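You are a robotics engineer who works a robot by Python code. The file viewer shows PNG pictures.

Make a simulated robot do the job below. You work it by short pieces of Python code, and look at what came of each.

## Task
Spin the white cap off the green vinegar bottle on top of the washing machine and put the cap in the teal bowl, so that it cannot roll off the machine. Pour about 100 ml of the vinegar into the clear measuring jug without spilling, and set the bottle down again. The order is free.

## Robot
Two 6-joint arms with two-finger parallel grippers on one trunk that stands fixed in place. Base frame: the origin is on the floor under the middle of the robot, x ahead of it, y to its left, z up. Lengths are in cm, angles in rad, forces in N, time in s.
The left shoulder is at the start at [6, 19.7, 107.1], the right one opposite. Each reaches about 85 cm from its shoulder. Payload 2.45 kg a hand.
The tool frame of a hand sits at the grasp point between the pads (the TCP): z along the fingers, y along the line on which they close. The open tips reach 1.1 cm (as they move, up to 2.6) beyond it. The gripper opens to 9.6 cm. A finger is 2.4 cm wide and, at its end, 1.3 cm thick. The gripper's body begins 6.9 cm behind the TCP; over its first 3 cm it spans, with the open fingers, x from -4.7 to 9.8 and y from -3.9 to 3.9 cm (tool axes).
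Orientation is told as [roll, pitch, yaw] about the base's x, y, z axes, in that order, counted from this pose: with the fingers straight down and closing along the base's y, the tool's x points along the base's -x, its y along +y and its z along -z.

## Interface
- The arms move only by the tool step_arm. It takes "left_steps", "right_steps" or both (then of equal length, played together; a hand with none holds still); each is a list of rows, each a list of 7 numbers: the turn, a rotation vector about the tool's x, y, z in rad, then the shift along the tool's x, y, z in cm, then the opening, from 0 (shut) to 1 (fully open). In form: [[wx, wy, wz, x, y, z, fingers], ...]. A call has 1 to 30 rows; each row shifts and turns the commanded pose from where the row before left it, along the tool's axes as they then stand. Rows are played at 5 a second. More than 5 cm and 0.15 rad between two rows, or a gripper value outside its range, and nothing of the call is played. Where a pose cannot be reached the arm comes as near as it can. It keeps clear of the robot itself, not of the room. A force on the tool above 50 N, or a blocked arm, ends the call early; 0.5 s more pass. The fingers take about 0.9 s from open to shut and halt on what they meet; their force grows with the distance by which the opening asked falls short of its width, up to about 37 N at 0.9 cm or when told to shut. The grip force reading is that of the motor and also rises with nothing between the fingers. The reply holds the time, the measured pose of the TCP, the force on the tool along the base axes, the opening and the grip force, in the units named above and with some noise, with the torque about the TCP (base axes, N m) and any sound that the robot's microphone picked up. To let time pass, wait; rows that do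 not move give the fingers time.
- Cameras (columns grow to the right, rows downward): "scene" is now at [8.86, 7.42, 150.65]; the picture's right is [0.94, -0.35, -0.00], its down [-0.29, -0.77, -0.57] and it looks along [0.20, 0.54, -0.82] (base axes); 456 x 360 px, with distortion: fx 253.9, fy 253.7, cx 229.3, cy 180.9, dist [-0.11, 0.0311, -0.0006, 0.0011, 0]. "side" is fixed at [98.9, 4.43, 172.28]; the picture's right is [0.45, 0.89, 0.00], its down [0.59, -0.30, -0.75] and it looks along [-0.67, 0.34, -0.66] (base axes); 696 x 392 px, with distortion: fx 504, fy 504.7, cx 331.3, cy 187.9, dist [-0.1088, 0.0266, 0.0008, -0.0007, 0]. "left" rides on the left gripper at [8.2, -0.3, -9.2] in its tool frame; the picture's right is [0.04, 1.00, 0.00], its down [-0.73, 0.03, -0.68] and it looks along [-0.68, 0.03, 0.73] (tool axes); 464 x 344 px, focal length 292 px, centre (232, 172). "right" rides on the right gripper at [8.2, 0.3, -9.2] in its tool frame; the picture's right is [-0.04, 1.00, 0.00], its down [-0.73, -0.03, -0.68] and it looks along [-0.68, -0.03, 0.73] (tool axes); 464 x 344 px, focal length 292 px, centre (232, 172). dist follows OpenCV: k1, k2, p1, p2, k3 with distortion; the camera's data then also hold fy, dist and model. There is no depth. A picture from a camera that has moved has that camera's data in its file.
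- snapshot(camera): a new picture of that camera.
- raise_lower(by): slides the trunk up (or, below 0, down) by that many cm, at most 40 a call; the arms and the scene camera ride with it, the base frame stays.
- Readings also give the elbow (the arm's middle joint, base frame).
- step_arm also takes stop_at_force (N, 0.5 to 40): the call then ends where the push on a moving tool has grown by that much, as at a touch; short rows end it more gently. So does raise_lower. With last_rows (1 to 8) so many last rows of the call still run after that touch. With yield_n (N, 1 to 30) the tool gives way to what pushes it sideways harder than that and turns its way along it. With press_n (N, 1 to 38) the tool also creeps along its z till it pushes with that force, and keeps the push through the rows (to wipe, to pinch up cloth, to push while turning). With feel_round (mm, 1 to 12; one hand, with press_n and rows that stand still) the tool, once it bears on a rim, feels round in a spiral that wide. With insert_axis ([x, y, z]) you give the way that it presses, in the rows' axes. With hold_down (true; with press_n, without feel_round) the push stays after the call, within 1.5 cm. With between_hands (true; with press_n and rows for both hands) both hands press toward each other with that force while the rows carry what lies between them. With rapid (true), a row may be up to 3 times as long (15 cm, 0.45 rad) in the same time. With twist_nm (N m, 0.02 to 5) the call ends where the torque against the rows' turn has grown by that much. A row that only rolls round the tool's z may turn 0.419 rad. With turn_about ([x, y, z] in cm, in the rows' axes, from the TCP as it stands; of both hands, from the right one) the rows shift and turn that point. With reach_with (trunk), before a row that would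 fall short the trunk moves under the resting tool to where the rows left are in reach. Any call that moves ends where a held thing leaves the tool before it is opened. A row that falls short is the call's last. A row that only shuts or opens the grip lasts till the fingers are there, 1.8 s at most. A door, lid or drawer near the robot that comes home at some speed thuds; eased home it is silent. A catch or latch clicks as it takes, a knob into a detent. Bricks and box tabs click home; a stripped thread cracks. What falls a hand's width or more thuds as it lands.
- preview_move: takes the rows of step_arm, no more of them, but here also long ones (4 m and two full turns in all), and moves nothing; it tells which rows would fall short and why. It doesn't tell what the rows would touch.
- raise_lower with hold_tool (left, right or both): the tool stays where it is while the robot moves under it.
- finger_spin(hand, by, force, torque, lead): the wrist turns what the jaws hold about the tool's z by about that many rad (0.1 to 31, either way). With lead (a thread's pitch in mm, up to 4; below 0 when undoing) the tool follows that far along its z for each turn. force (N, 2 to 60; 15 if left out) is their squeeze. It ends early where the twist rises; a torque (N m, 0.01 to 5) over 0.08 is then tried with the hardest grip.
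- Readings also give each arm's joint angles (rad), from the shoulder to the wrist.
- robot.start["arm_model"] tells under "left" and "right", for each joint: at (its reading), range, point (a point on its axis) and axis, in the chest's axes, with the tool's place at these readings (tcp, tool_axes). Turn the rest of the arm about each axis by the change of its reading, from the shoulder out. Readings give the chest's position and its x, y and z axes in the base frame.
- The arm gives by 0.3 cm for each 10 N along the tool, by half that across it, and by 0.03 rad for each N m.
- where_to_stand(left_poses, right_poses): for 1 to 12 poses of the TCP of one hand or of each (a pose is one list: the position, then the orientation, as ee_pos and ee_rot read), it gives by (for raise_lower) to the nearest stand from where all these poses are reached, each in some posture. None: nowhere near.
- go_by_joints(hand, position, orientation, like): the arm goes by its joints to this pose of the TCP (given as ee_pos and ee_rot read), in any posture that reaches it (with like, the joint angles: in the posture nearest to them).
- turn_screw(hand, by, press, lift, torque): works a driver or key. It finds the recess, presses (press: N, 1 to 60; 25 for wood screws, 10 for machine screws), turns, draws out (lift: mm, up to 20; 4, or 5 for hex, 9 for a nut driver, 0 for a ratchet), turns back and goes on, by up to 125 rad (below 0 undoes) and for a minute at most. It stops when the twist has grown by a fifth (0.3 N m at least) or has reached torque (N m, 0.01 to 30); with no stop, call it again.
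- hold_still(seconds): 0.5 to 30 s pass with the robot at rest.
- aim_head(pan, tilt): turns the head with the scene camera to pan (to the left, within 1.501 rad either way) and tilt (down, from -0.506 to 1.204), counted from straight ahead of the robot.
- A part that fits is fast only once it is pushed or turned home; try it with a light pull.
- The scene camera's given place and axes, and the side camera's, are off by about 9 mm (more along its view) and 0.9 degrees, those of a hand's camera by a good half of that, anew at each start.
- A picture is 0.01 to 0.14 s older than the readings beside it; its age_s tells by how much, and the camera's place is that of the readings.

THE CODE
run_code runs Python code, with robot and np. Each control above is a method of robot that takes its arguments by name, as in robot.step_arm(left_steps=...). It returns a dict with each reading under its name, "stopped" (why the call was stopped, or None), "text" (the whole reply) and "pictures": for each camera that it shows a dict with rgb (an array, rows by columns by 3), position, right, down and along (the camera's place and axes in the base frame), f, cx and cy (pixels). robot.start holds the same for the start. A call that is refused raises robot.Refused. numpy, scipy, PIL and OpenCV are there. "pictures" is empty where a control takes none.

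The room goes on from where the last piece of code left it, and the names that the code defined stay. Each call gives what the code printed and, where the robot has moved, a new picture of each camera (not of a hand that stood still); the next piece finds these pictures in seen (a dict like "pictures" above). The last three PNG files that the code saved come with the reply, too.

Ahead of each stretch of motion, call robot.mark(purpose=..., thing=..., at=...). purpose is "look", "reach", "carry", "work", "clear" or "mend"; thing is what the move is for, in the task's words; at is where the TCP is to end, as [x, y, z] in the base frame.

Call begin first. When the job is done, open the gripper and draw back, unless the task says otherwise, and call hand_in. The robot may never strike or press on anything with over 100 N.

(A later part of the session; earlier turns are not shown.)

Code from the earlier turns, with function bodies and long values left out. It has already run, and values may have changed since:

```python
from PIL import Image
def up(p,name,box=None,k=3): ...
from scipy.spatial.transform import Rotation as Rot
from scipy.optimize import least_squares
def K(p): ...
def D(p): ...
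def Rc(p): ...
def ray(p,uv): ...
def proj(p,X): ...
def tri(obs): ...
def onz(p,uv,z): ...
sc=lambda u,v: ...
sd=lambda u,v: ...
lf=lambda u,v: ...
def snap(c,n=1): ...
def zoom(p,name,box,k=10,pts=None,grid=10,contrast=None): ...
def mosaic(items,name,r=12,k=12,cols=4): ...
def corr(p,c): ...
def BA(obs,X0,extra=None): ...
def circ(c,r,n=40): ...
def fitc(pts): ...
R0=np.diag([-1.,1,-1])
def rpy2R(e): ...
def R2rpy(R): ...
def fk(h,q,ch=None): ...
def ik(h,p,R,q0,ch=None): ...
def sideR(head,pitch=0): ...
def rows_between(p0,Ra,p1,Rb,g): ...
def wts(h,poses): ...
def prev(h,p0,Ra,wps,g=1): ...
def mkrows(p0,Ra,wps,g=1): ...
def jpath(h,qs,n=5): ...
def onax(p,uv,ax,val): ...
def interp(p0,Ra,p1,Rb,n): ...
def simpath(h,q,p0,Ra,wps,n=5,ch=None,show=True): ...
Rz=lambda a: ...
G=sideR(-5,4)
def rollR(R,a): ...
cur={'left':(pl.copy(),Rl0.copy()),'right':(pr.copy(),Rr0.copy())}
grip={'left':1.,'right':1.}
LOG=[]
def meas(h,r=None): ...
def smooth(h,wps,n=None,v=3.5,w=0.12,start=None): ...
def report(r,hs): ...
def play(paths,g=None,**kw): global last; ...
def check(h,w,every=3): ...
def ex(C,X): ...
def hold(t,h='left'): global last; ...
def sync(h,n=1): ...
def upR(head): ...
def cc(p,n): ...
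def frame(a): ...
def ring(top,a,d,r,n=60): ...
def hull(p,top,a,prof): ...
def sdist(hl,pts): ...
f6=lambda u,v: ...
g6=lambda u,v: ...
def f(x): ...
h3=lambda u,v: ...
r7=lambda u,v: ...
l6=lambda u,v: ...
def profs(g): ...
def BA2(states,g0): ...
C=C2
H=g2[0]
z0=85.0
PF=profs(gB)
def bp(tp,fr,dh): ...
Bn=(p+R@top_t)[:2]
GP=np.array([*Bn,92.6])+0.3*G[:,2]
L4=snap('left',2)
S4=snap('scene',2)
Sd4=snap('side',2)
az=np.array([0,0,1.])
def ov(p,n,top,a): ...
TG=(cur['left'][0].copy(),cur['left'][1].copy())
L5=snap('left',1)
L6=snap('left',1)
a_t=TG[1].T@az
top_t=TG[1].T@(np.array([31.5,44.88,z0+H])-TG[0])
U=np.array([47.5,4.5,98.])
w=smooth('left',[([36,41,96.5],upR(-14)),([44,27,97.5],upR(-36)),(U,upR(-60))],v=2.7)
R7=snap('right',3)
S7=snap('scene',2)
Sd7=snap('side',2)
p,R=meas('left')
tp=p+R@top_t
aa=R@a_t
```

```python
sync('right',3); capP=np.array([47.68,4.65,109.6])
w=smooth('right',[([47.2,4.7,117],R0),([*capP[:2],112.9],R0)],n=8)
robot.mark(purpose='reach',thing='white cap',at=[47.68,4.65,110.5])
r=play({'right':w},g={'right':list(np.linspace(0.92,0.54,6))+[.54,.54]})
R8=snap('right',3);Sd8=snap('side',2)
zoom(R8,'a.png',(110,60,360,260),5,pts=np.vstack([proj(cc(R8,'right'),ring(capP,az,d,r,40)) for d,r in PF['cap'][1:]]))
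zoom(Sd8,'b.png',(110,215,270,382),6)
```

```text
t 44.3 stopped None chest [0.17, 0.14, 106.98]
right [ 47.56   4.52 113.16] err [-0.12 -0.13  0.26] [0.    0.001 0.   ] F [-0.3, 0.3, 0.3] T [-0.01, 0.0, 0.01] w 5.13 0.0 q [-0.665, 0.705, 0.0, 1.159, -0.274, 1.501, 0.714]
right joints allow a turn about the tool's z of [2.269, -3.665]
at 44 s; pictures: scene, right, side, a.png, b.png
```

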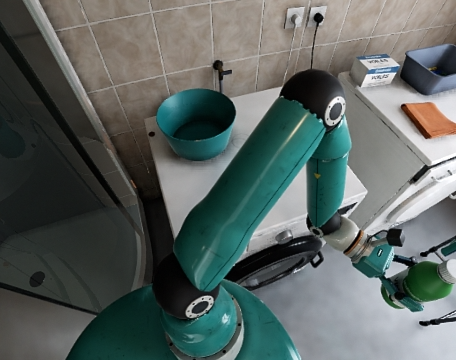

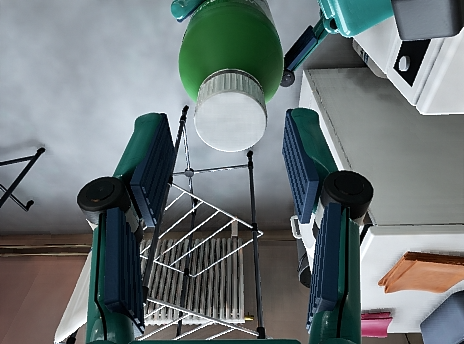

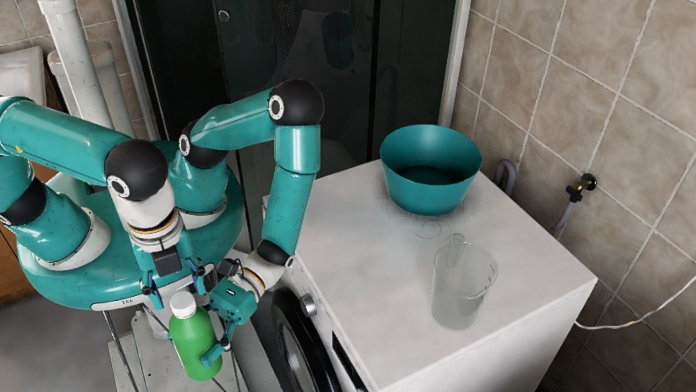

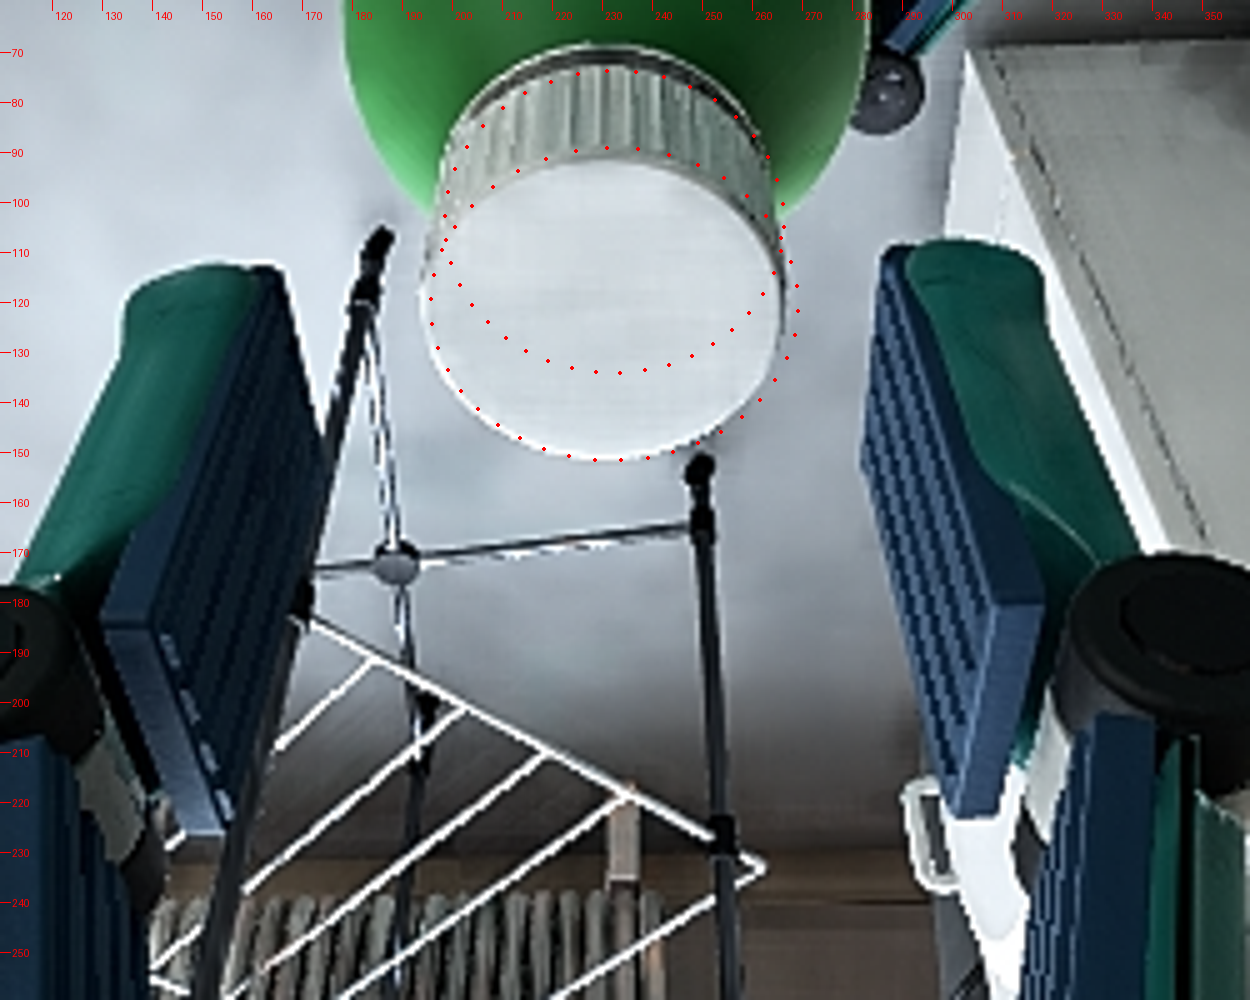

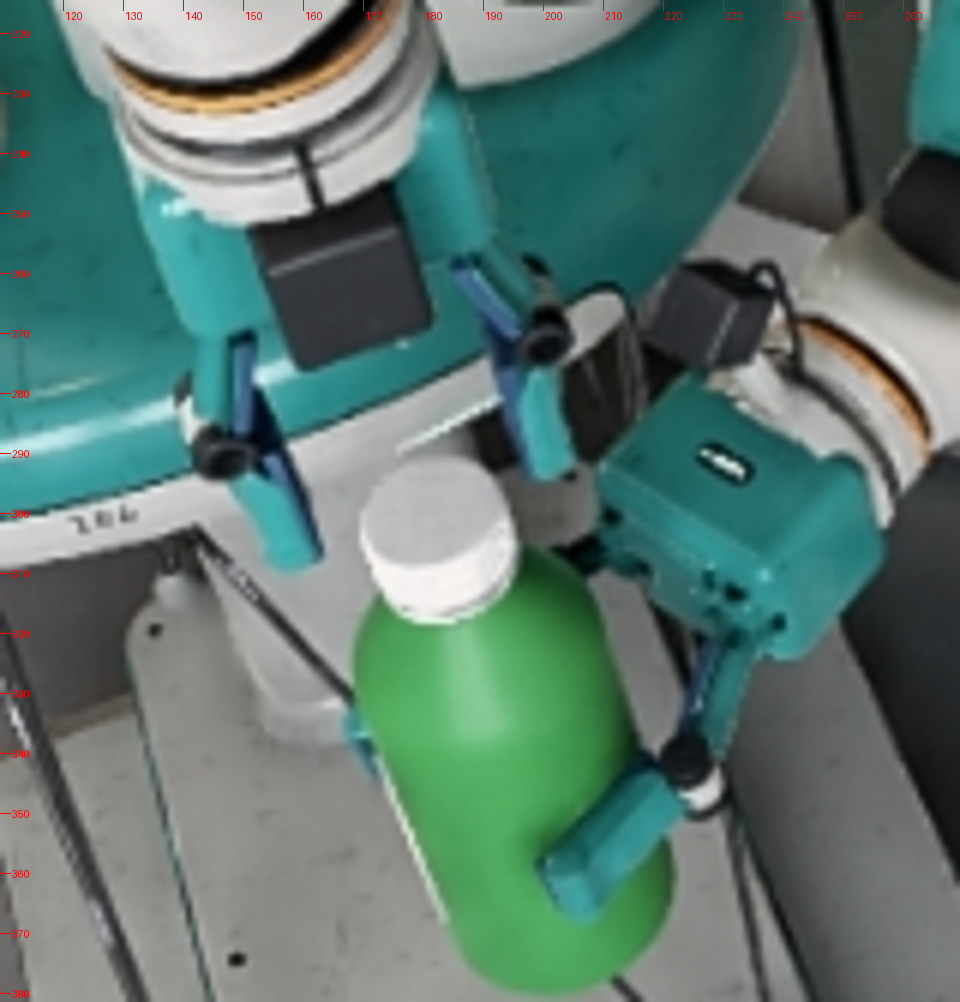

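```python
z5=lambda u,v:(110+u/5-.5,60+v/5-.5)
pc=[(-1,1,0,z5(283,268)),(-1,-1,0,z5(331,472)),(-1,1,1,z5(152,626)),(-1,-1,1,z5(226,832)),(1,1,0,z5(882,250)),(1,-1,0,z5(861,462)),(1,1,1,z5(997,603)),(1,-1,1,z5(958,817))]
pR,RR=meas('right')
capsil=[z5(*x) for x in [(421,290),(470,400),(605,461),(740,405),(787,295),(772,180),(438,190),(605,68),(500,97),(710,97)]]
capsil7=[(170+u/7-.5,20+v/7-.5) for u,v in [(266,485),(310,585),(415,624),(520,585),(560,480),(420,292),(282,395)]]
def f(x):
    c=corr(R8,x[:6]); r=[]
    for sy,sx,k,uv in pc: r+=list(proj(c,pR+RR@[sx*x[6],sy*5.13/2,x[7+k]])[0]-uv)
    r+=list(sdist(hull(c,x[9:12],az,PF['cap']),capsil))+list(sdist(hull(corr(R7,x[:6]),x[9:12],az,PF['cap']),capsil7)/1.5)
    r+=list((x[:3]-C['right'][:3])/np.array([.27,.27,.4]))+list(x[3:6]/.005)+[(x[11]-109.63)/.15]
    return np.array(r)
o=least_squares(f,np.r_[C['right'],1.1,2.3,-1.5,capP],x_scale='jac'); print(o.x,o.fun); print(RR.T@(o.x[9:12]-pR), R8['position'])
```

```text
[  0.132   0.33    0.847   0.005   0.     -0.002   1.079   1.853  -2.358  48.198   4.634 109.574] [-1.502  0.187 -2.165 -0.298  1.571 -0.123  1.546  1.033  2.086 -0.284  2.003 -1.538 -1.48   0.038 -1.965  0.751  0.085 -0.887  0.55  -0.366 -0.475  0.313
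  0.122 -0.45   0.267  0.141 -0.005  0.217  0.172  0.271 -0.115  0.095 -0.384  0.377  1.806  1.117  0.987  0.031 -0.333 -0.374]
[-0.642  0.114  3.585] [ 39.37   4.91 122.35]
at 44 s; pictures: none, as the robot has not moved
```

```python
pcO=[(-1,1,0,lf(317,402)),(-1,-1,0,lf(368,527)),(-1,1,1,lf(160,657)),(-1,-1,1,lf(252,779)),(1,1,0,lf(1044,378)),(1,-1,0,lf(1008,503)),(1,1,1,lf(1192,628)),(1,-1,1,lf(1118,757))]
pR7,RR7=meas('right',LOG[-2])
def f(x):
    c=corr(R8,x[:6]); c7=corr(R7,x[:6]); r=[]
    for sy,sx,k,uv in pc: r+=list(proj(c,pR+RR@[sx*x[6],sy*(5.13+x[12])/2,x[7+k]])[0]-uv)
    for sy,sx,k,uv in pcO: r+=list(proj(c,pR+RR@[sx*x[6],sy*(9.6+x[15])/2,x[7+k]+x[13]])[0]-uv)
    pf=[(0,x[14]-.08),(.12,x[14]),(x[16],x[14])]
    r+=list(sdist(hull(c,x[9:12],az,pf),capsil))+list(sdist(hull(c7,x[9:12],az,pf),capsil7)/1.5)
    r+=list((x[:3])/np.array([.27,.27,.4]))+list(x[3:6]/.005)+[(x[11]-109.63)/.15,(x[14]-1.84)/.04,x[12]/.3,(x[15]-x[12])/.15]
    return np.array(r)
o=least_squares(f,np.r_[C['right'],1.1,2.3,-1.5,capP,0,-1.2,1.84,0,1.8],x_scale='jac'); print(o.x,o.fun,sep='\n'); print(np.sqrt(np.diag(np.linalg.inv(o.jac.T@o.jac)))); print(RR.T@(o.x[9:12]-pR))
print(tri([(cc(Sd8,'side'),(182.2,299.3)),(corr(R8,o.x[:6]),(230.3,119.3))]))
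```

```text
[  0.147   0.153   0.486   0.01    0.001   0.001   1.14    2.365  -2.094  47.755   4.684 109.648   0.299  -1.34    1.842   0.346   1.759]
[-1.871  0.495 -2.492  0.054  1.178 -0.214  1.214  1.203  1.668 -0.247  1.731 -1.443 -1.642 -0.466 -1.967  0.55  -1.27  -0.89  -1.825 -1.545  2.319 -0.031
  0.768  0.744  1.342 -1.157  1.799 -0.093 -1.709  0.635  0.441  1.492  0.209 -0.646  0.807 -0.156 -0.449  0.374  0.179 -0.513  0.256  0.113 -0.085 -0.139
 -0.225  0.084  0.063  0.612 -0.341  0.546  0.568  1.216  2.089  0.153  0.117  0.119  0.056  0.998  0.312]
[0.042 0.189 0.225 0.004 0.003 0.002 0.03  0.334 0.265 0.231 0.03  0.142 0.135 0.043 0.031 0.235 0.167]
[-0.199  0.164  3.512]
(array([ 47.544,   4.791, 109.641]), [0.11, 0.11])
at 44 s; pictures: none, as the robot has not moved
```

```python
sync('right'); tgt=np.array([47.67,4.68,110.45])
r=play({'right':smooth('right',[(tgt,R0)],n=4)})
if not r['stopped'] and np.linalg.norm(meas('right')[0]-tgt)<0.3:
    robot.mark(purpose='work',thing='white cap',at=[47.67,4.68,111.0])
    r=robot.finger_spin(hand='right',by=-14,force=25,torque=1.5,lead=-3); last=r; LOG.append(r); print(r['text'])
```

```text
t 45.5 stopped None chest [0.17, 0.15, 106.98]
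right [ 47.8    4.86 110.42] err [ 0.13  0.18 -0.03] [0.    0.001 0.   ] F [-0.4, 0.5, -0.5] T [0.02, 0.01, -0.01] w 5.13 0.1 q [-0.654, 0.717, 0.0, 1.23, -0.279, 1.419, 0.728]
right joints allow a turn about the tool's z of [2.269, -3.665]
time_s: 58.6
left_ee_pos: [47.78, 4.54, 97.97]
left_ee_rot: [0.003, 1.495, 2.096]
left_wrist_force: [-0.4, 1.0, -3.3]
left_ft_torque: [-0.02, 0.04, 0.02]
left_grip_width: 6.49
left_grip_force: 36.4
left_joint angles: [0.199, 0.731, 0.0, 2.313, 1.895, 1.162, -0.084]
left_elbow: [30.23, 32.06, 126.64]
right_ee_pos: [47.63, 4.69, 111.32]
right_ee_rot: [0.007, -0.004, -2.96]
right_wrist_force: [0.1, 0.1, 0.3]
right_ft_torque: [0.01, 0.0, -0.01]
right_grip_width: 3.47
right_grip_force: 36.6
right_joint angles: [-0.658, 0.716, 0.0, 1.204, -0.281, 1.456, -2.599]
right_elbow: [25.58, -13.56, 133.82]
trunk travel left (down, up): [-54.6, 4.4]
chest position: [0.17, 0.14, 106.98]
chest axes: [[1.0, 0.0, -0.0008], [0.0, 1.0, 0.0], [0.0008, 0.0, 1.0]]
head pan, tilt: [1.21, 0.962]
fingers rolled: -6.458
strokes: 3
stopped: it has come off its thread and is still held
at 59 s; pictures: scene, right, left, side
```

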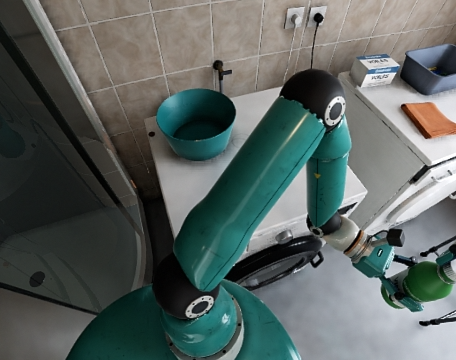

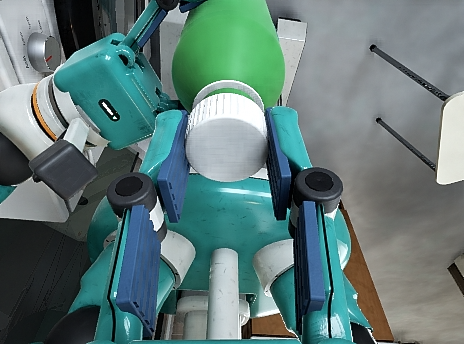

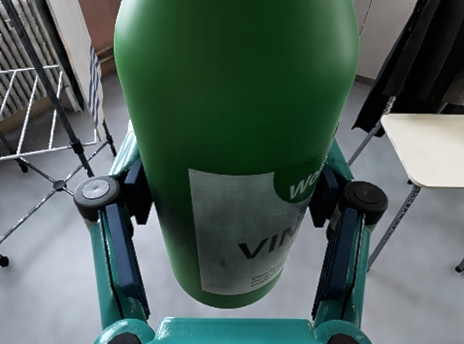

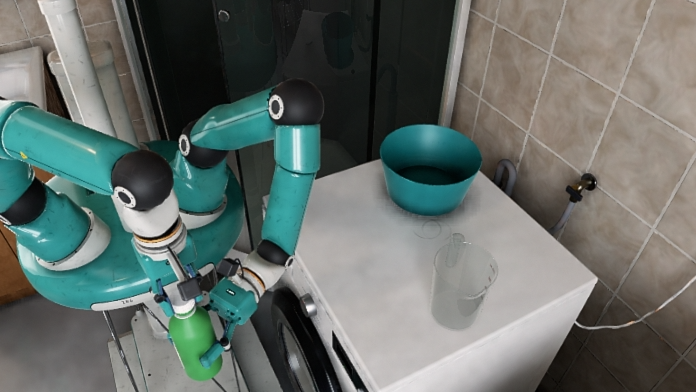

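```python
sync('right'); grip['right']=0.; p,R=cur['right']; R9=snap('right',2)
robot.mark(purpose='carry',thing='white cap',at=[47.63,4.69,116.3])
r=play({'right':[(p+[0,0,d],R) for d in (0.3,0.8,1.5,2.5,3.5,4.5,5)]},stop_at_force=8)
R10=snap('right',3); Sd10=snap('side',3)
nk=np.array([47.66,4.68,109.43])
Cr=np.array([0.1,0.1,0.4,0.008,0.001,0.001])
zoom(R10,'a.png',(140,20,320,200),6,pts=np.vstack([proj(corr(R10,Cr),ring(nk,az,0,r,40)) for r in (1.3,1.55)]))
zoom(Sd10,'b.png',(130,245,230,345),9,pts=np.vstack([proj(cc(Sd10,'side'),ring(nk,az,0,r,40)) for r in (1.55,)]))
```

```text
t 61.0 stopped None chest [0.17, 0.15, 106.98]
right [ 47.68   4.78 116.26] err [ 0.05  0.09 -0.06] [ 0.002 -0.001 -0.   ] F [-0.6, 0.3, 0.3] T [0.04, -0.01, 0.04] w 3.47 37.0 q [-0.682, 0.731, 0.0, 1.009, -0.274, 1.632, -2.627]
right joints allow a turn about the tool's z of [5.585, -0.349]
at 61 s; pictures: scene, right, side, a.png, b.png
```

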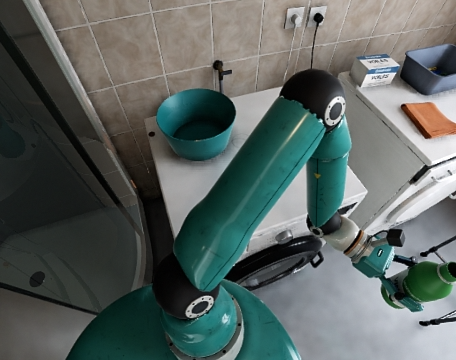

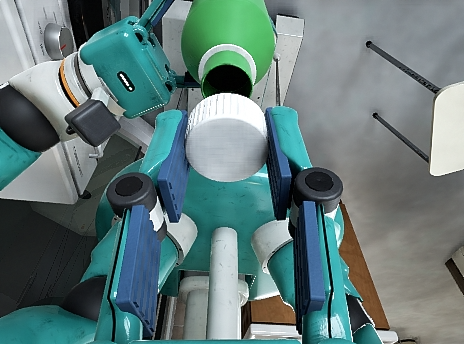

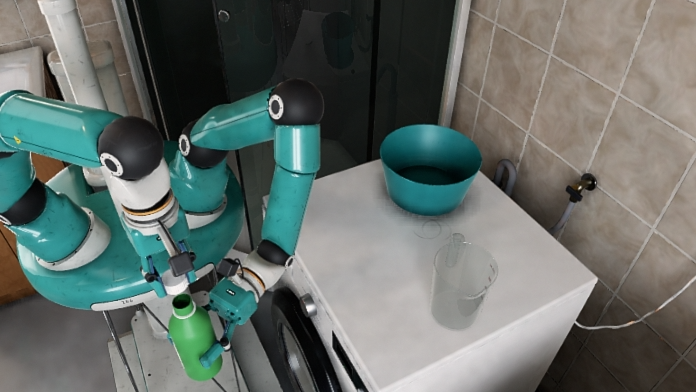

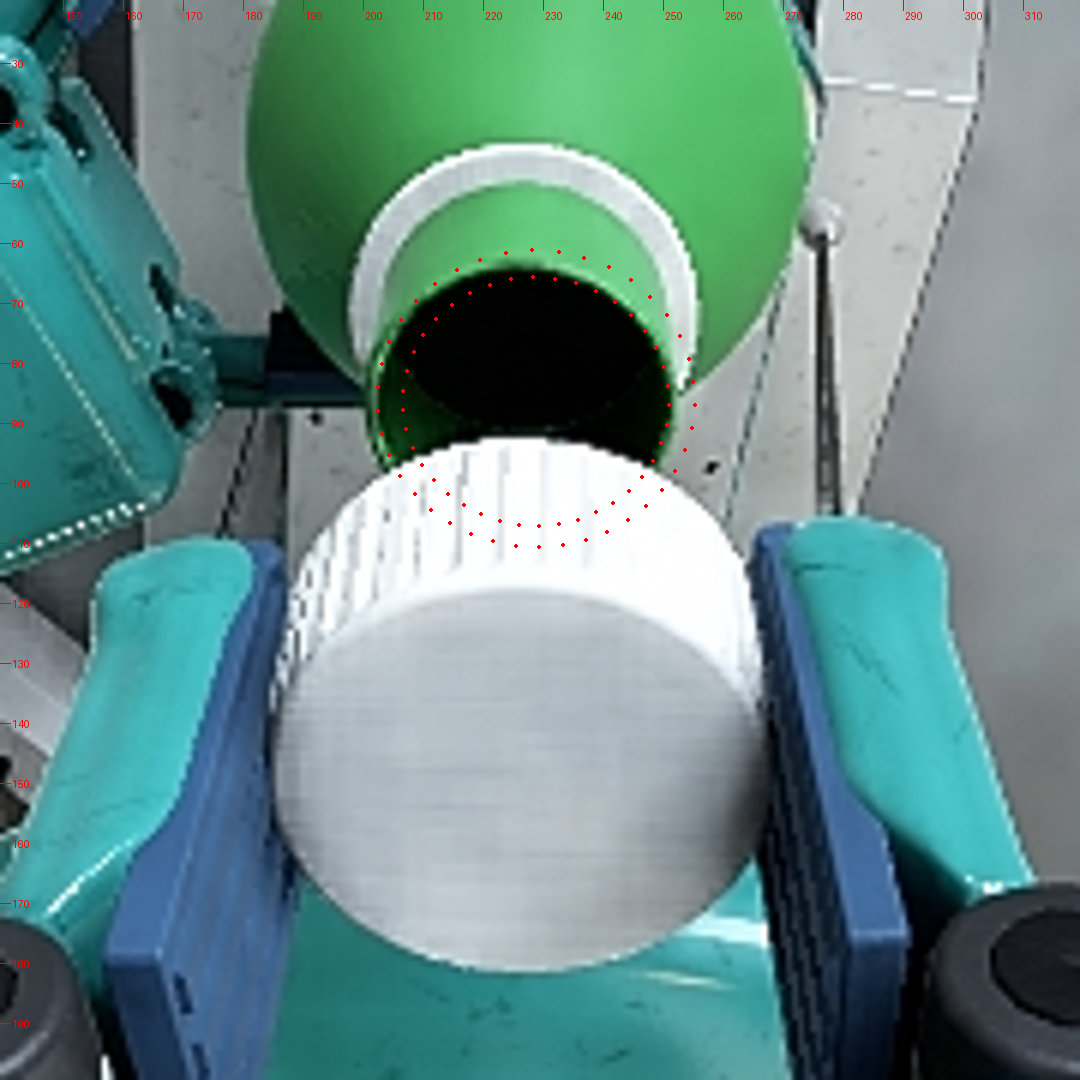

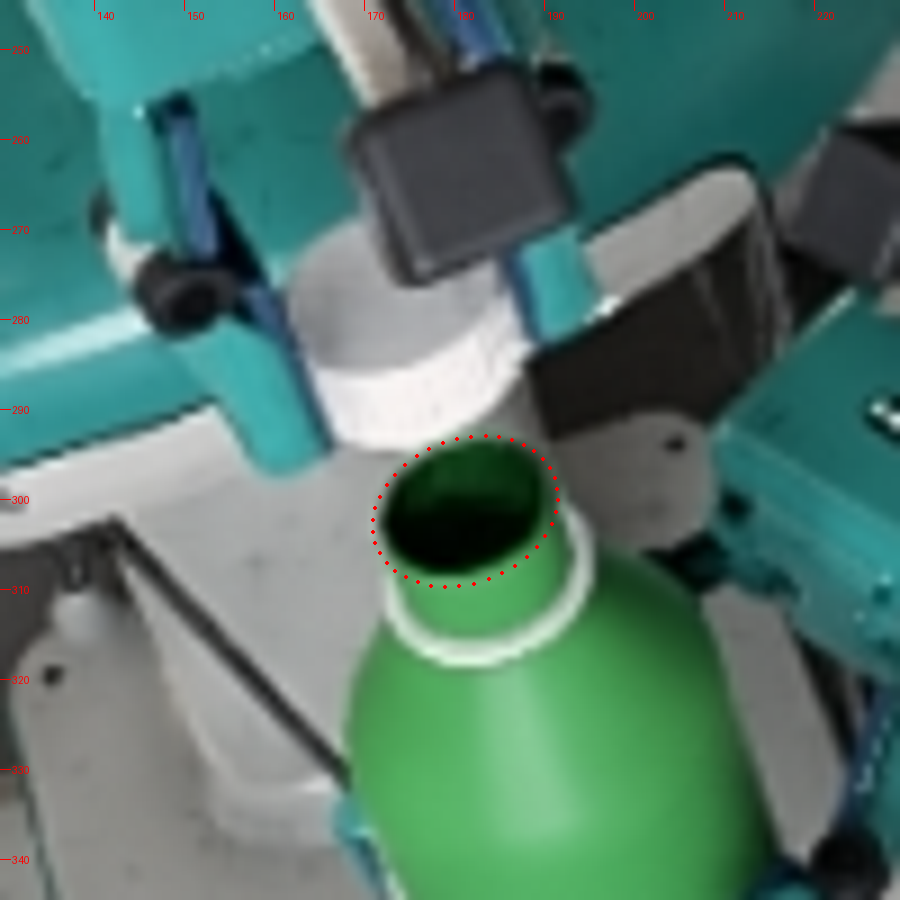

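```python
sync('left',3); pL,RL=cur['left']
m_t=RL.T@(np.array([47.64,4.75,109.45])-pL); print(m_t,top_t)
lip_t=m_t+1.45*(upR(0).T@np.array([0,1.,0]))
hh=np.linspace(0.15,19.0,800); rr=np.interp(hh,[0.15,.6,12.4,13.2,17.0,19],[2.9,3.32,3.32,3.2,1.4,1.4])
def vol(th,head=0):
    t=np.radians(th); lev=19*np.cos(t)-1.4*np.sin(t)+head
    d=np.clip((lev-hh*np.cos(t))/np.sin(t)/rr,-1,1)
    return float(np.sum(rr**2*(np.arcsin(d)+d*np.sqrt(1-d*d)+np.pi/2))*(hh[1]-hh[0]))
print([(t,round(vol(t))) for t in (1,60,65,70,74,76,78,80,82,84,86,88,90,92)])
J=np.array([55.35,54.45,99.6])
def pourpose(th,lip,head=0):
    R=Rz(np.radians(head))@Rot.from_rotvec([-np.radians(th),0,0]).as_matrix()@upR(0)
    return (np.array(lip,float)-R@lip_t,R)
def clear(p,R):
    a=R@a_t; m=p+R@m_t
    pts=np.vstack([ring(m,a,19-h,r+.1,36) for h,r in zip(hh[::20],rr[::20])])
    jug=np.vstack([circ([*J[:2],z],4.8+(z-85)/14.6*1.2,72) for z in np.linspace(85,99.6,15)])
    from scipy.spatial import cKDTree
    return round(cKDTree(jug).query(pts)[0].min(),1),round(pts[:,2].min(),1)
LP=J+[0,-1.2,4.0]
wp=[([52,20,101],upR(-32)),pourpose(22,[55,41.5,112],-8),pourpose(48,[55.35,50,108]),pourpose(68,LP+[0,-.3,1.2])]
w=smooth('left',wp,n=30)
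print([clear(*x) for x in w[12::2]],[clear(*pourpose(t,LP)) for t in (72,76,80,85,90)])
check('left',w)
```

```text
[11.427  0.034 -1.098] [11.59   0.03  -1.311]
[(1, 528), (60, 496), (65, 478), (70, 448), (74, 410), (76, 383), (78, 349), (80, 312), (82, 273), (84, 233), (86, 193), (88, 155), (90, 118), (92, 84)]
[(np.float64(16.9), np.float64(93.8)), (np.float64(12.3), np.float64(93.9)), (np.float64(9.1), np.float64(93.9)), (np.float64(6.9), np.float64(93.9)), (np.float64(4.9), np.float64(93.9)), (np.float64(3.3), np.float64(94.2)), (np.float64(2.2), np.float64(94.8)), (np.float64(1.5), np.float64(95.5)), (np.float64(1.3), np.float64(96.0))] [(np.float64(0.5), np.float64(96.0)), (np.float64(0.9), np.float64(97.2)), (np.float64(1.3), np.float64(98.5)), (np.float64(1.9), np.float64(100.0)), (np.float64(2.4), np.float64(101.6))]
[47.9  4.8 98. ] [ 0.2   0.73  2.32  1.91  1.16 -0.1 ] 0.0 [ 31.  32. 127.] [ 37.  24. 100.]
[49.   8.3 98.9] [ 0.26  0.67  2.36  1.98  1.16 -0.15] 0.0 [ 29.  34. 128.] [ 35.  26. 101.]
[ 50.7  14.4 100.2] [ 0.34  0.59  2.4   2.1   1.18 -0.19] 0.0 [ 26.  36. 129.] [ 34.  29. 102.]
[ 52.2  20.8 101.1] [ 0.45  0.54  2.37  2.13  1.19 -0.09] 0.0 [ 24.  37. 129.] [ 33.  32. 103.]
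[ 53.3  28.2 101.6] [0.57 0.51 2.31 2.14 1.2  0.12] 0.0 [ 22.  39. 129.] [ 33.  37. 103.]
[ 54.2  34.6 101.9] [0.64 0.49 2.26 2.23 1.18 0.31] 0.0 [ 21.  40. 130.] [ 33.  39. 103.]
[ 55.   37.9 101.8] [0.65 0.49 2.23 2.34 1.17 0.46] 0.0 [ 21.  40. 129.] [ 33.  40. 103.]
[ 55.6  40.  101.4] [0.67 0.52 2.18 2.35 1.18 0.71] 0.0 [ 21.  41. 129.] [ 33.  41. 103.]
[ 55.6  41.2 101.5] [0.69 0.52 2.16 2.34 1.18 0.95] 0.0 [ 21.  41. 128.] [ 34.  42. 102.]
[ 55.6  41.7 101.7] [0.71 0.53 2.14 2.3  1.19 1.15] 0.0 [ 21.  41. 128.] [ 34.  43. 102.]
[ 55.6  41.8 101.8] [0.71 0.53 2.14 2.3  1.19 1.19] 0.0 [ 21.  41. 128.] [ 34.  43. 102.]
30 0.0844427584035178 2.5408594613969773
every row is in reach
at 61 s; pictures: scene, side
```

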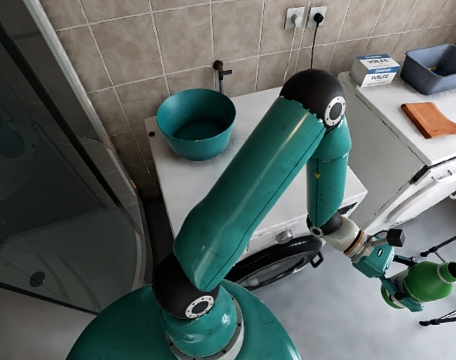

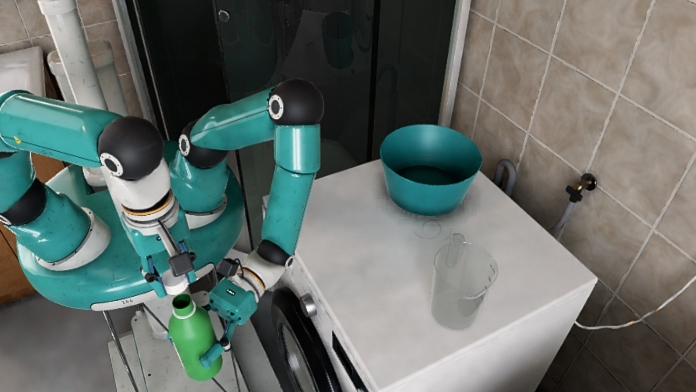

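```python
robot.mark(purpose='carry',thing='green vinegar bottle',at=[float(v) for v in w[-1][0]])
r=play({'left':w})
def state(r=None):
    p,R=meas('left',r); a=R@a_t; return round(float(np.degrees(np.arccos(a[2]))),2),p+R@lip_t
print(state())
sync('right'); qn=np.array(last['right_joint angles'])
HP=np.array([48,21,112.]); HR=rollR(sideR(100,0),-np.pi/2)
qH,e=ik('right',HP,HR,[-.3,1,0,1.3,1.4,1.2,-1]); print(qH,e)
mids=[fk('right',qn*(1-t)+qH*t)[1] for t in (.25,.5,.75)]
wp=[(cur['right'][0]*(1-t)+HP*t,R) for t,R in zip((.25,.5,.75),mids)]+[(HP,HR)]
wR=smooth('right',wp,n=28); check('right',wR)
```

```text
t 67.4 stopped None chest [0.17, 0.16, 106.98]
left [ 55.74  41.72 101.79] err [ 0.126 -0.056 -0.031] [ 0.001  0.001 -0.002] F [0.5, 0.2, -2.9] T [0.0, -0.05, 0.0] w 6.49 36.6 q [0.71, 0.52, 0.0, 2.131, 2.295, 1.185, 1.199]
left joints allow a turn about the tool's z of [4.189, -1.745]
(68.09, array([ 55.461,  52.899, 104.751]))
[-0.399  0.911  0.     1.532  1.501  1.174 -0.758] 6.539842335305598e-14
[ 47.7   4.9 116.2] [-0.68  0.73  1.02 -0.26  1.63 -2.61] 0.0 [ 26. -13. 134.] [ 48.   5. 138.]
[ 47.7   6.3 115.9] [-0.63  0.8   0.9  -0.1   1.7  -2.48] 0.0 [ 28. -12. 132.] [ 51.   4. 138.]
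[ 47.7   8.6 115.3] [-0.56  0.9   0.76  0.14  1.77 -2.21] 0.0 [ 30. -12. 129.] [ 55.   2. 135.]
[ 47.8  10.8 114.7] [-0.5   0.99  0.68  0.36  1.81 -1.88] 0.0 [ 32. -11. 126.] [ 58.   1. 132.]
[ 47.8  12.9 114.1] [-0.44  1.    0.79  0.58  1.71 -1.6 ] 0.0 [ 33. -13. 126.] [ 59.  -0. 128.]
[ 47.9  14.9 113.6] [-0.4   0.98  0.95  0.77  1.58 -1.34] 0.0 [ 34. -14. 126.] [ 59.  -1. 123.]
[ 47.9  16.8 113.1] [-0.38  0.96  1.12  0.97  1.45 -1.13] 0.0 [ 33. -15. 126.] [ 58.  -2. 119.]
[ 48.   18.7 112.6] [-0.37  0.94  1.31  1.19  1.32 -0.97] 0.0 [ 33. -15. 127.] [ 56.  -2. 115.]
[ 48.   20.3 112.2] [-0.39  0.92  1.47  1.4   1.22 -0.82] 0.0 [ 33. -15. 127.] [ 53.  -1. 113.]
[ 48.  21. 112.] [-0.4   0.91  1.54  1.5   1.17 -0.76] 0.0 [ 32. -15. 128.] [ 52.  -1. 112.]
28 0.14368185517215637 0.8055853650731327
every row is in reach
at 67 s; pictures: scene, left, side
```

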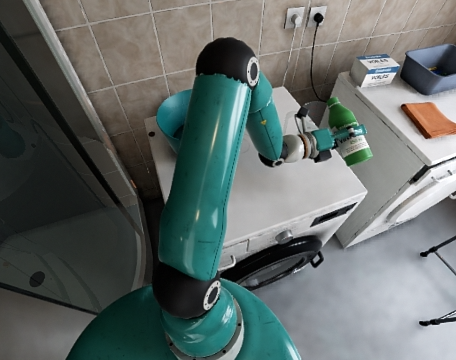

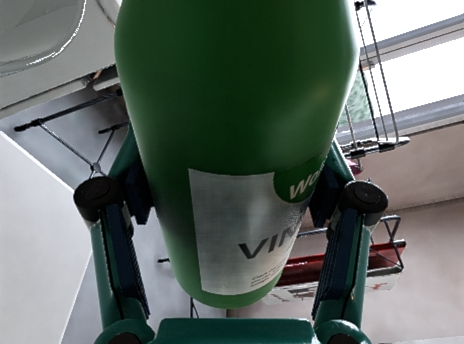

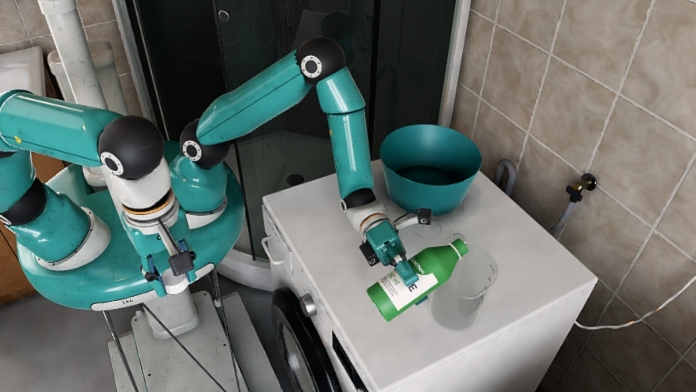

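```python
HP=np.array([47,21,110.])
wp=[(cur['right'][0]*(1-t)+HP*t,R) for t,R in zip((.25,.5,.75),mids)]+[(HP,HR)]
wR=smooth('right',wp,n=29)
if check('right',wR,30):
    robot.mark(purpose='carry',thing='white cap',at=[float(v) for v in HP])
    r=play({'right':wR})
    W0=hold(6)
    R11=snap('right',6); Sd11=snap('side',6); S11=snap('scene',4)
    jr=np.vstack([circ(J,5.95),circ([55.3,54.5,85.3],4.65),[state()[1]]])
    zoom(R11,'a.png',(200,0,464,180),5,pts=proj(corr(R11,Cr),jr))
    zoom(Sd11,'b.png',(400,222,515,340),8,pts=proj(cc(Sd11,'side'),jr))
    zoom(S11,'c.png',(280,80,380,170),9,pts=proj(cc(S11,'scene'),jr))
```

```text
[ 47.6   4.9 116.2] [-0.68  0.73  1.02 -0.26  1.63 -2.61] 0.0 [ 26. -13. 134.] [ 48.   5. 138.]
[ 47.  21. 110.] [-0.39  0.92  1.59  1.53  1.17 -0.84] 0.0 [ 33. -15. 127.] [ 51.  -1. 110.]
29 0.1390202125801849 0.802827546821687
every row is in reach
t 73.5 stopped None chest [0.17, 0.16, 106.98]
right [ 46.95  20.83 110.22] err [-0.05 -0.17  0.22] [-0.002  0.     0.002] F [0.3, 0.2, -0.5] T [0.0, 0.03, -0.03] w 3.47 36.4 q [-0.396, 0.922, 0.0, 1.588, 1.525, 1.175, -0.829]
right joints allow a turn about the tool's z of [3.84, -2.094]
t 79.5 {'left_wrist_force': [-0.7, -0.5, -3.0], 'left_mean force': [0.05, 0.02, -2.95], 'left_ft_torque': [0.08, -0.02, -0.01], 'left_grip_force': 36.4, 'right_wrist_force': [0.5, 0.4, 1.5], 'right_mean force': [0.0, -0.08, -0.01], 'right_ft_torque': [0.0, -0.01, -0.02], 'right_grip_force': 37.0}
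at 80 s; pictures: scene, right, side, a.png, b.png, c.png
```

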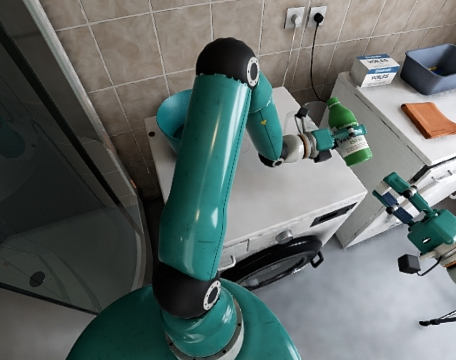

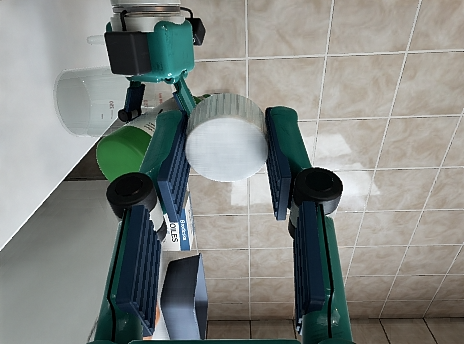

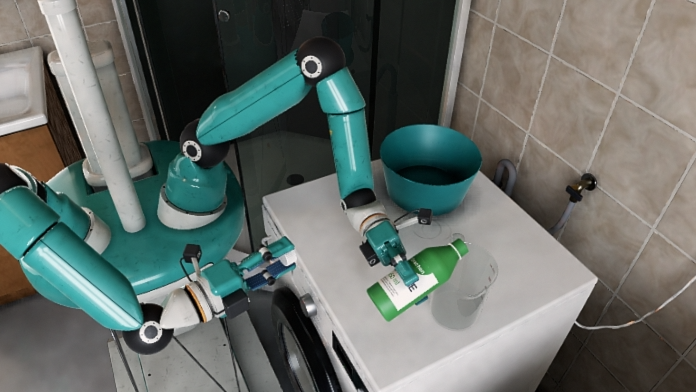

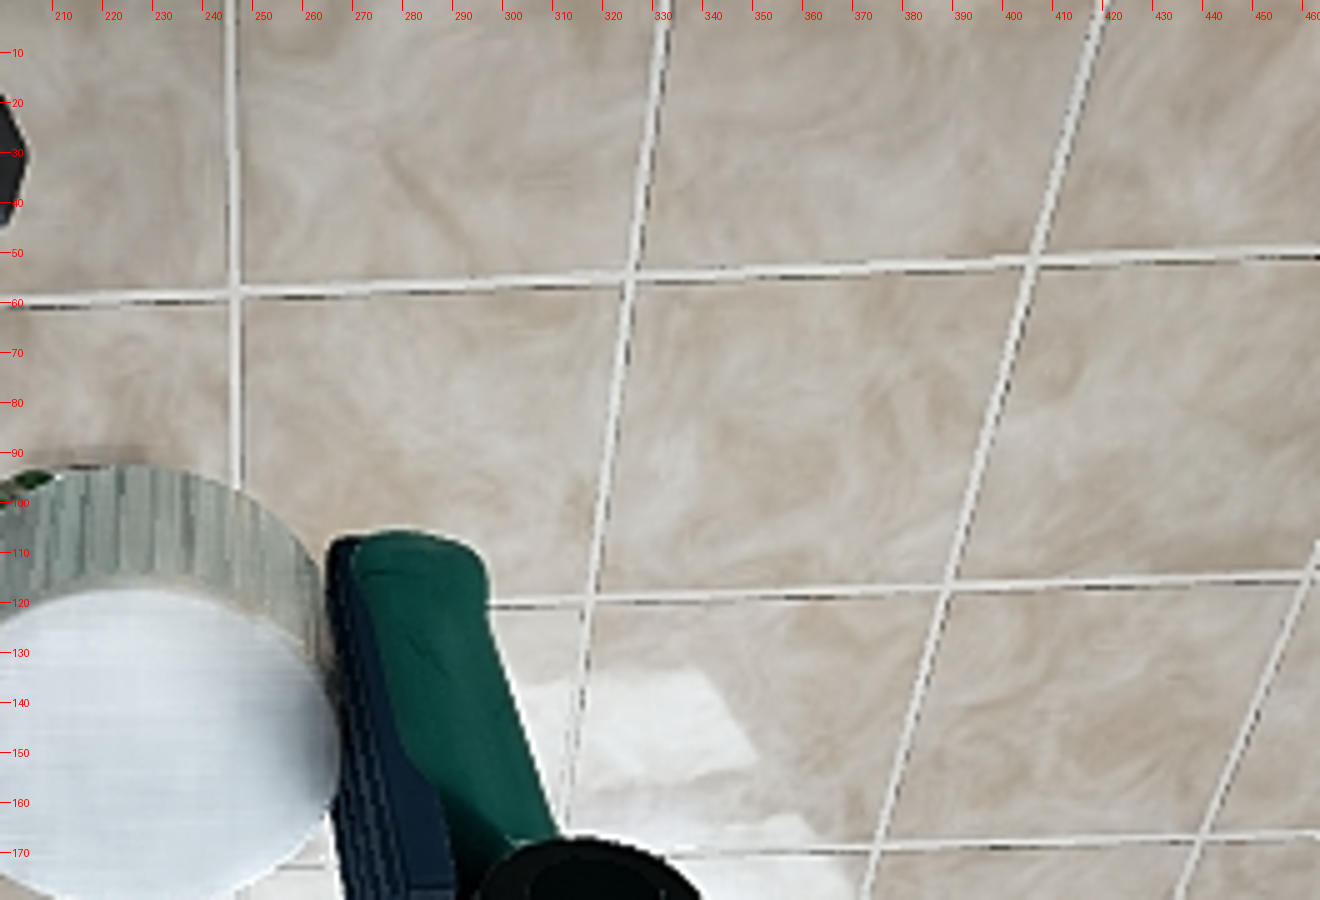

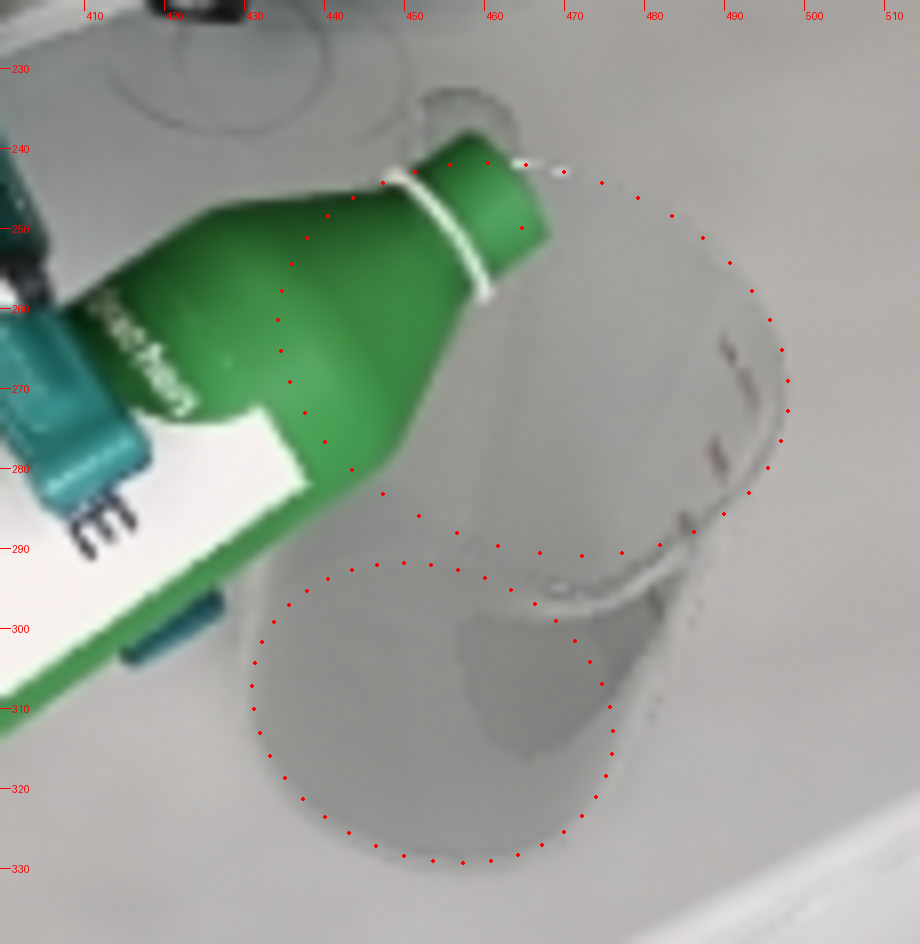

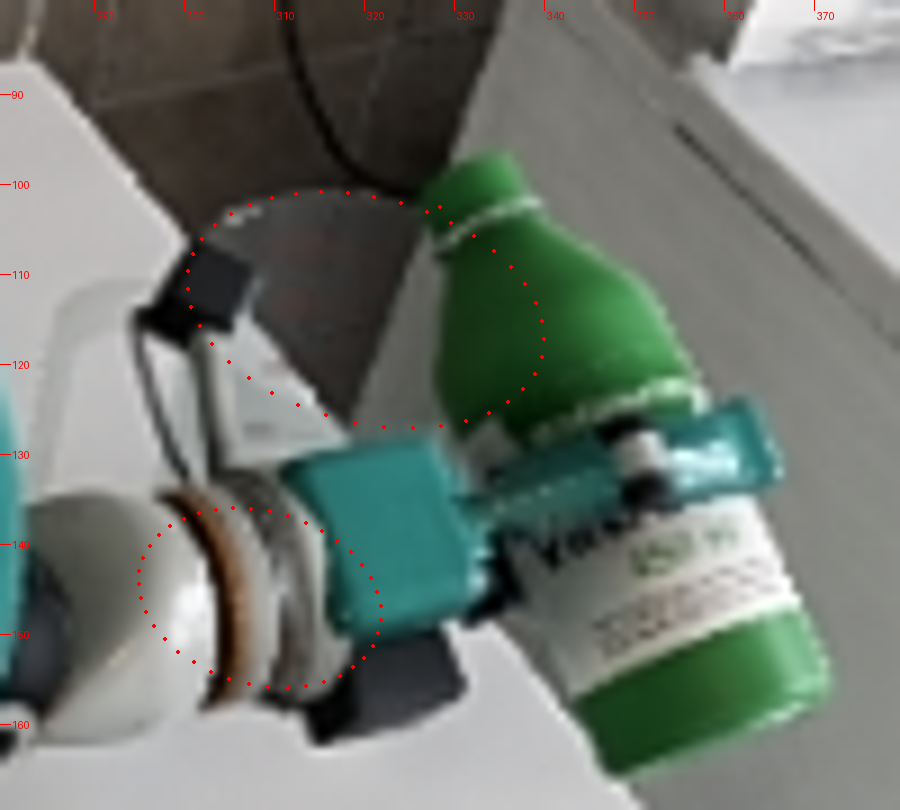

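```python
marks=np.array([[59.15,58.3,87.05],[58.75,58.5,88.8]])
zoom(R11,'a.png',(40,55,150,150),10,contrast=(110,220))
zoom(R11,'b.png',(40,55,150,150),10,pts=proj(corr(R11,Cr),np.vstack([jr,marks])),contrast=(110,220))
```

```text
at 80 s; pictures: a.png, b.png
```

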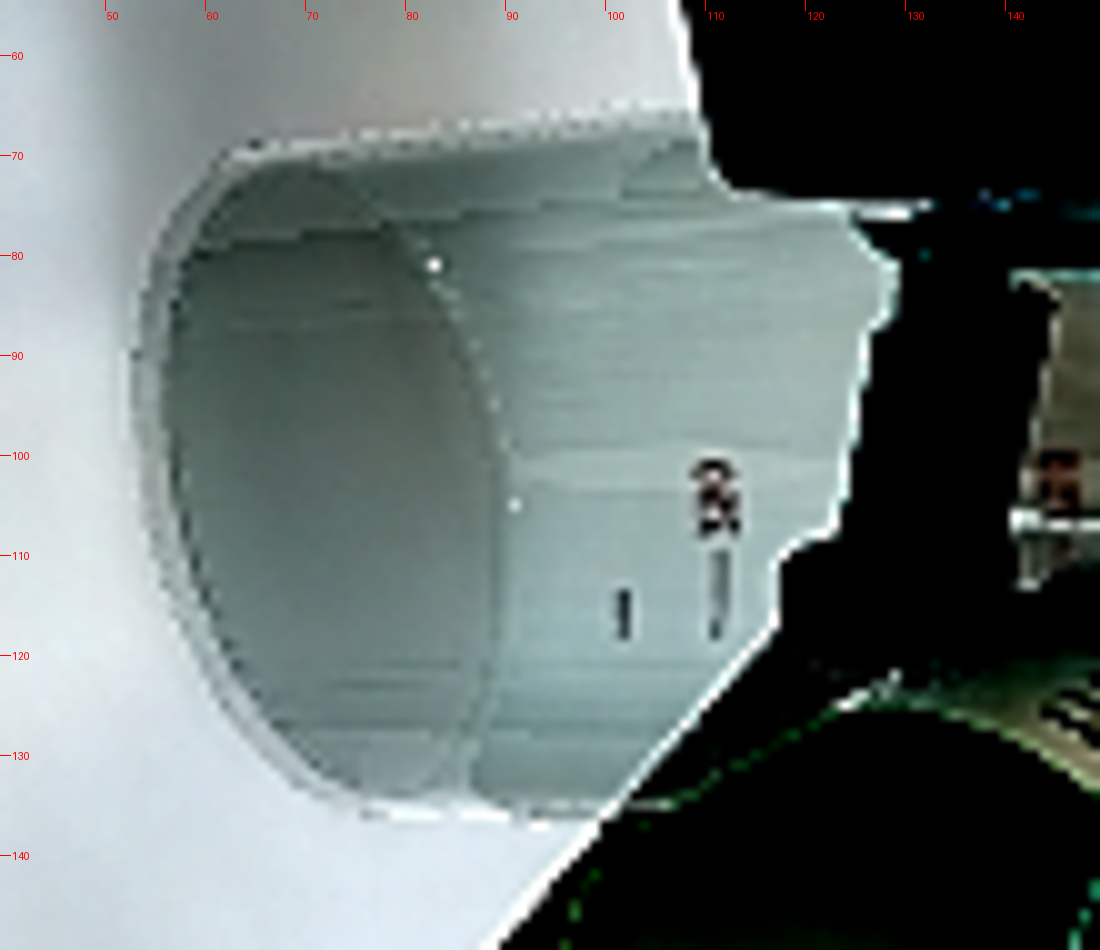

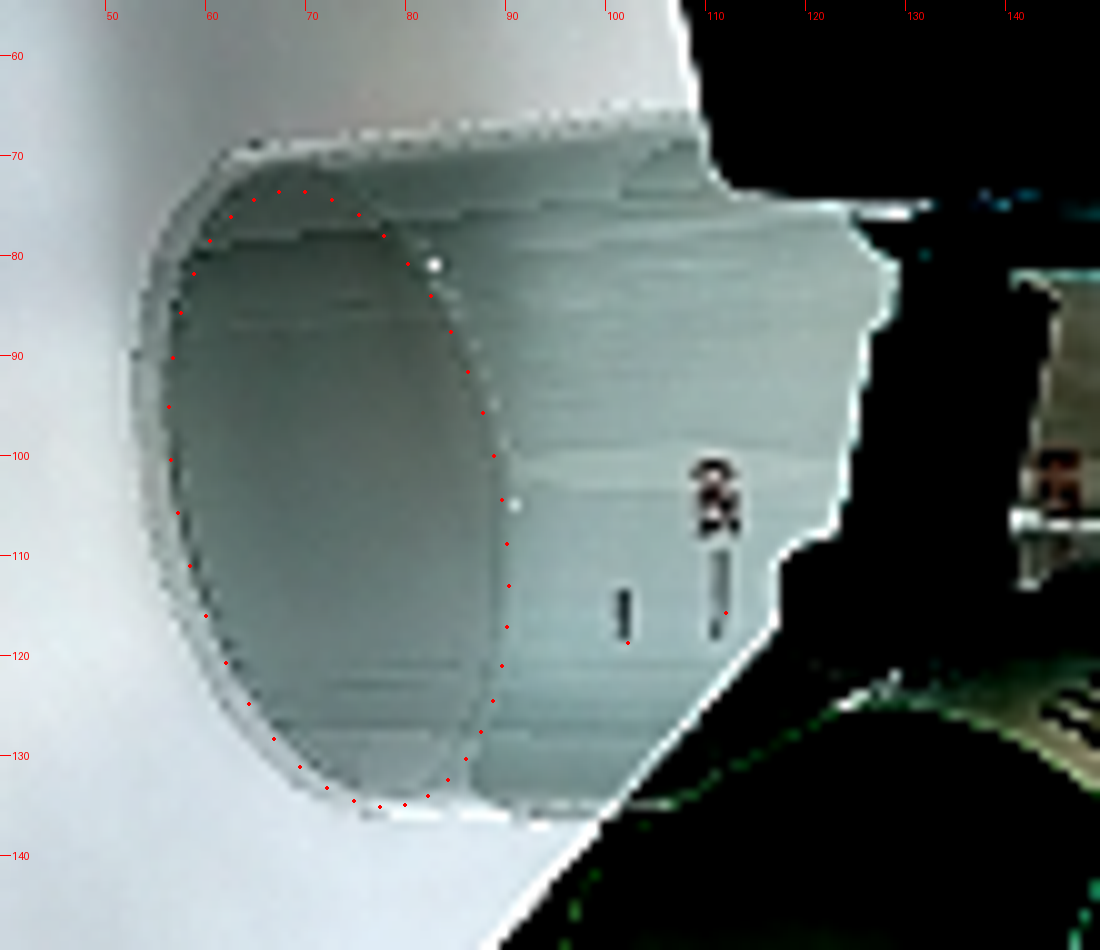

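```python
def tilt(ths,lips=None):
    sync('left'); p,R=cur['left']; th0,l0=state(); w=[]
    for i,t in enumerate(ths):
        Rn=Rot.from_rotvec([-np.radians(t-th0),0,0]).as_matrix()@R
        l=l0 if lips is None else lips[i]
        w.append((l-Rn@lip_t,Rn))
    return w
REC=[]
def rec():
    REC.append((last['time_s'],state()[0],snap('right'),snap('side')))
import io,contextlib
def qplay(w):
    with contextlib.redirect_stdout(io.StringIO()): r=play({'left':w})
    print(r['time_s'],r['stopped'],state(),r['left_wrist_force'][2],r.get('left_mean force'),r['left_grip_width'],[ (k,r[k]) for k in r if 'sound' in k or 'heard' in k]); return r
def sheet(recs):
    A=[];Bq=[]
    for t,th,a,b in recs:
        zoom(a,'/tmp/1.bmp',(40,55,150,150),4,contrast=(100,230)); A.append(np.array(Image.open('/tmp/1.bmp')))
        zoom(b,'/tmp/2.bmp',(400,222,510,340),4,contrast=(80,230)); Bq.append(np.array(Image.open('/tmp/2.bmp')))
    return Image.fromarray(np.vstack([np.hstack(A),np.hstack(Bq)]))
robot.mark(purpose='work',thing='vinegar into the clear measuring jug',at=[float(v) for v in pourpose(86,LP)[0]])
l0=state()[1]; ths=[68.6,69.8,71.4,73.1,74.8,76.3,77.6,78.7,79.5,80]
qplay(tilt(ths,[l0+(LP-l0)*(t-68)/12 for t in ths])); rec()
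if last['left_wrist_force'][2]<-1.7:
    l0=state()[1]; L2_=LP+[0,0,-.4]; ths=[80.7,81.6,82.5,83.4,84,84,84,84]
    qplay(tilt(ths,[l0+(L2_-l0)*(t-80)/4 for t in ths])); rec()
    qplay([cur['left']]*5); rec()
    qplay(tilt([83,81.5,80.5])); rec()
sheet(REC).save('a.png')
R12=snap('right',4)
zoom(R12,'b.png',(40,55,150,150),10,contrast=(110,220))
```

```text
81.7 None (79.77, array([ 55.187,  53.256, 103.597])) -3.3 None 6.49 []
83.8 None (84.13, array([ 55.515,  53.332, 103.168])) -3.5 [-0.18, 0.25, -2.68] 6.49 []
85.6 None (84.13, array([ 55.515,  53.332, 103.168])) -2.9 [0.11, -0.1, -2.97] 6.49 []
88.0 None (80.75, array([ 55.512,  53.016, 103.289])) -2.7 None 6.49 []
at 89 s; pictures: scene, left, side, a.png, b.png
```

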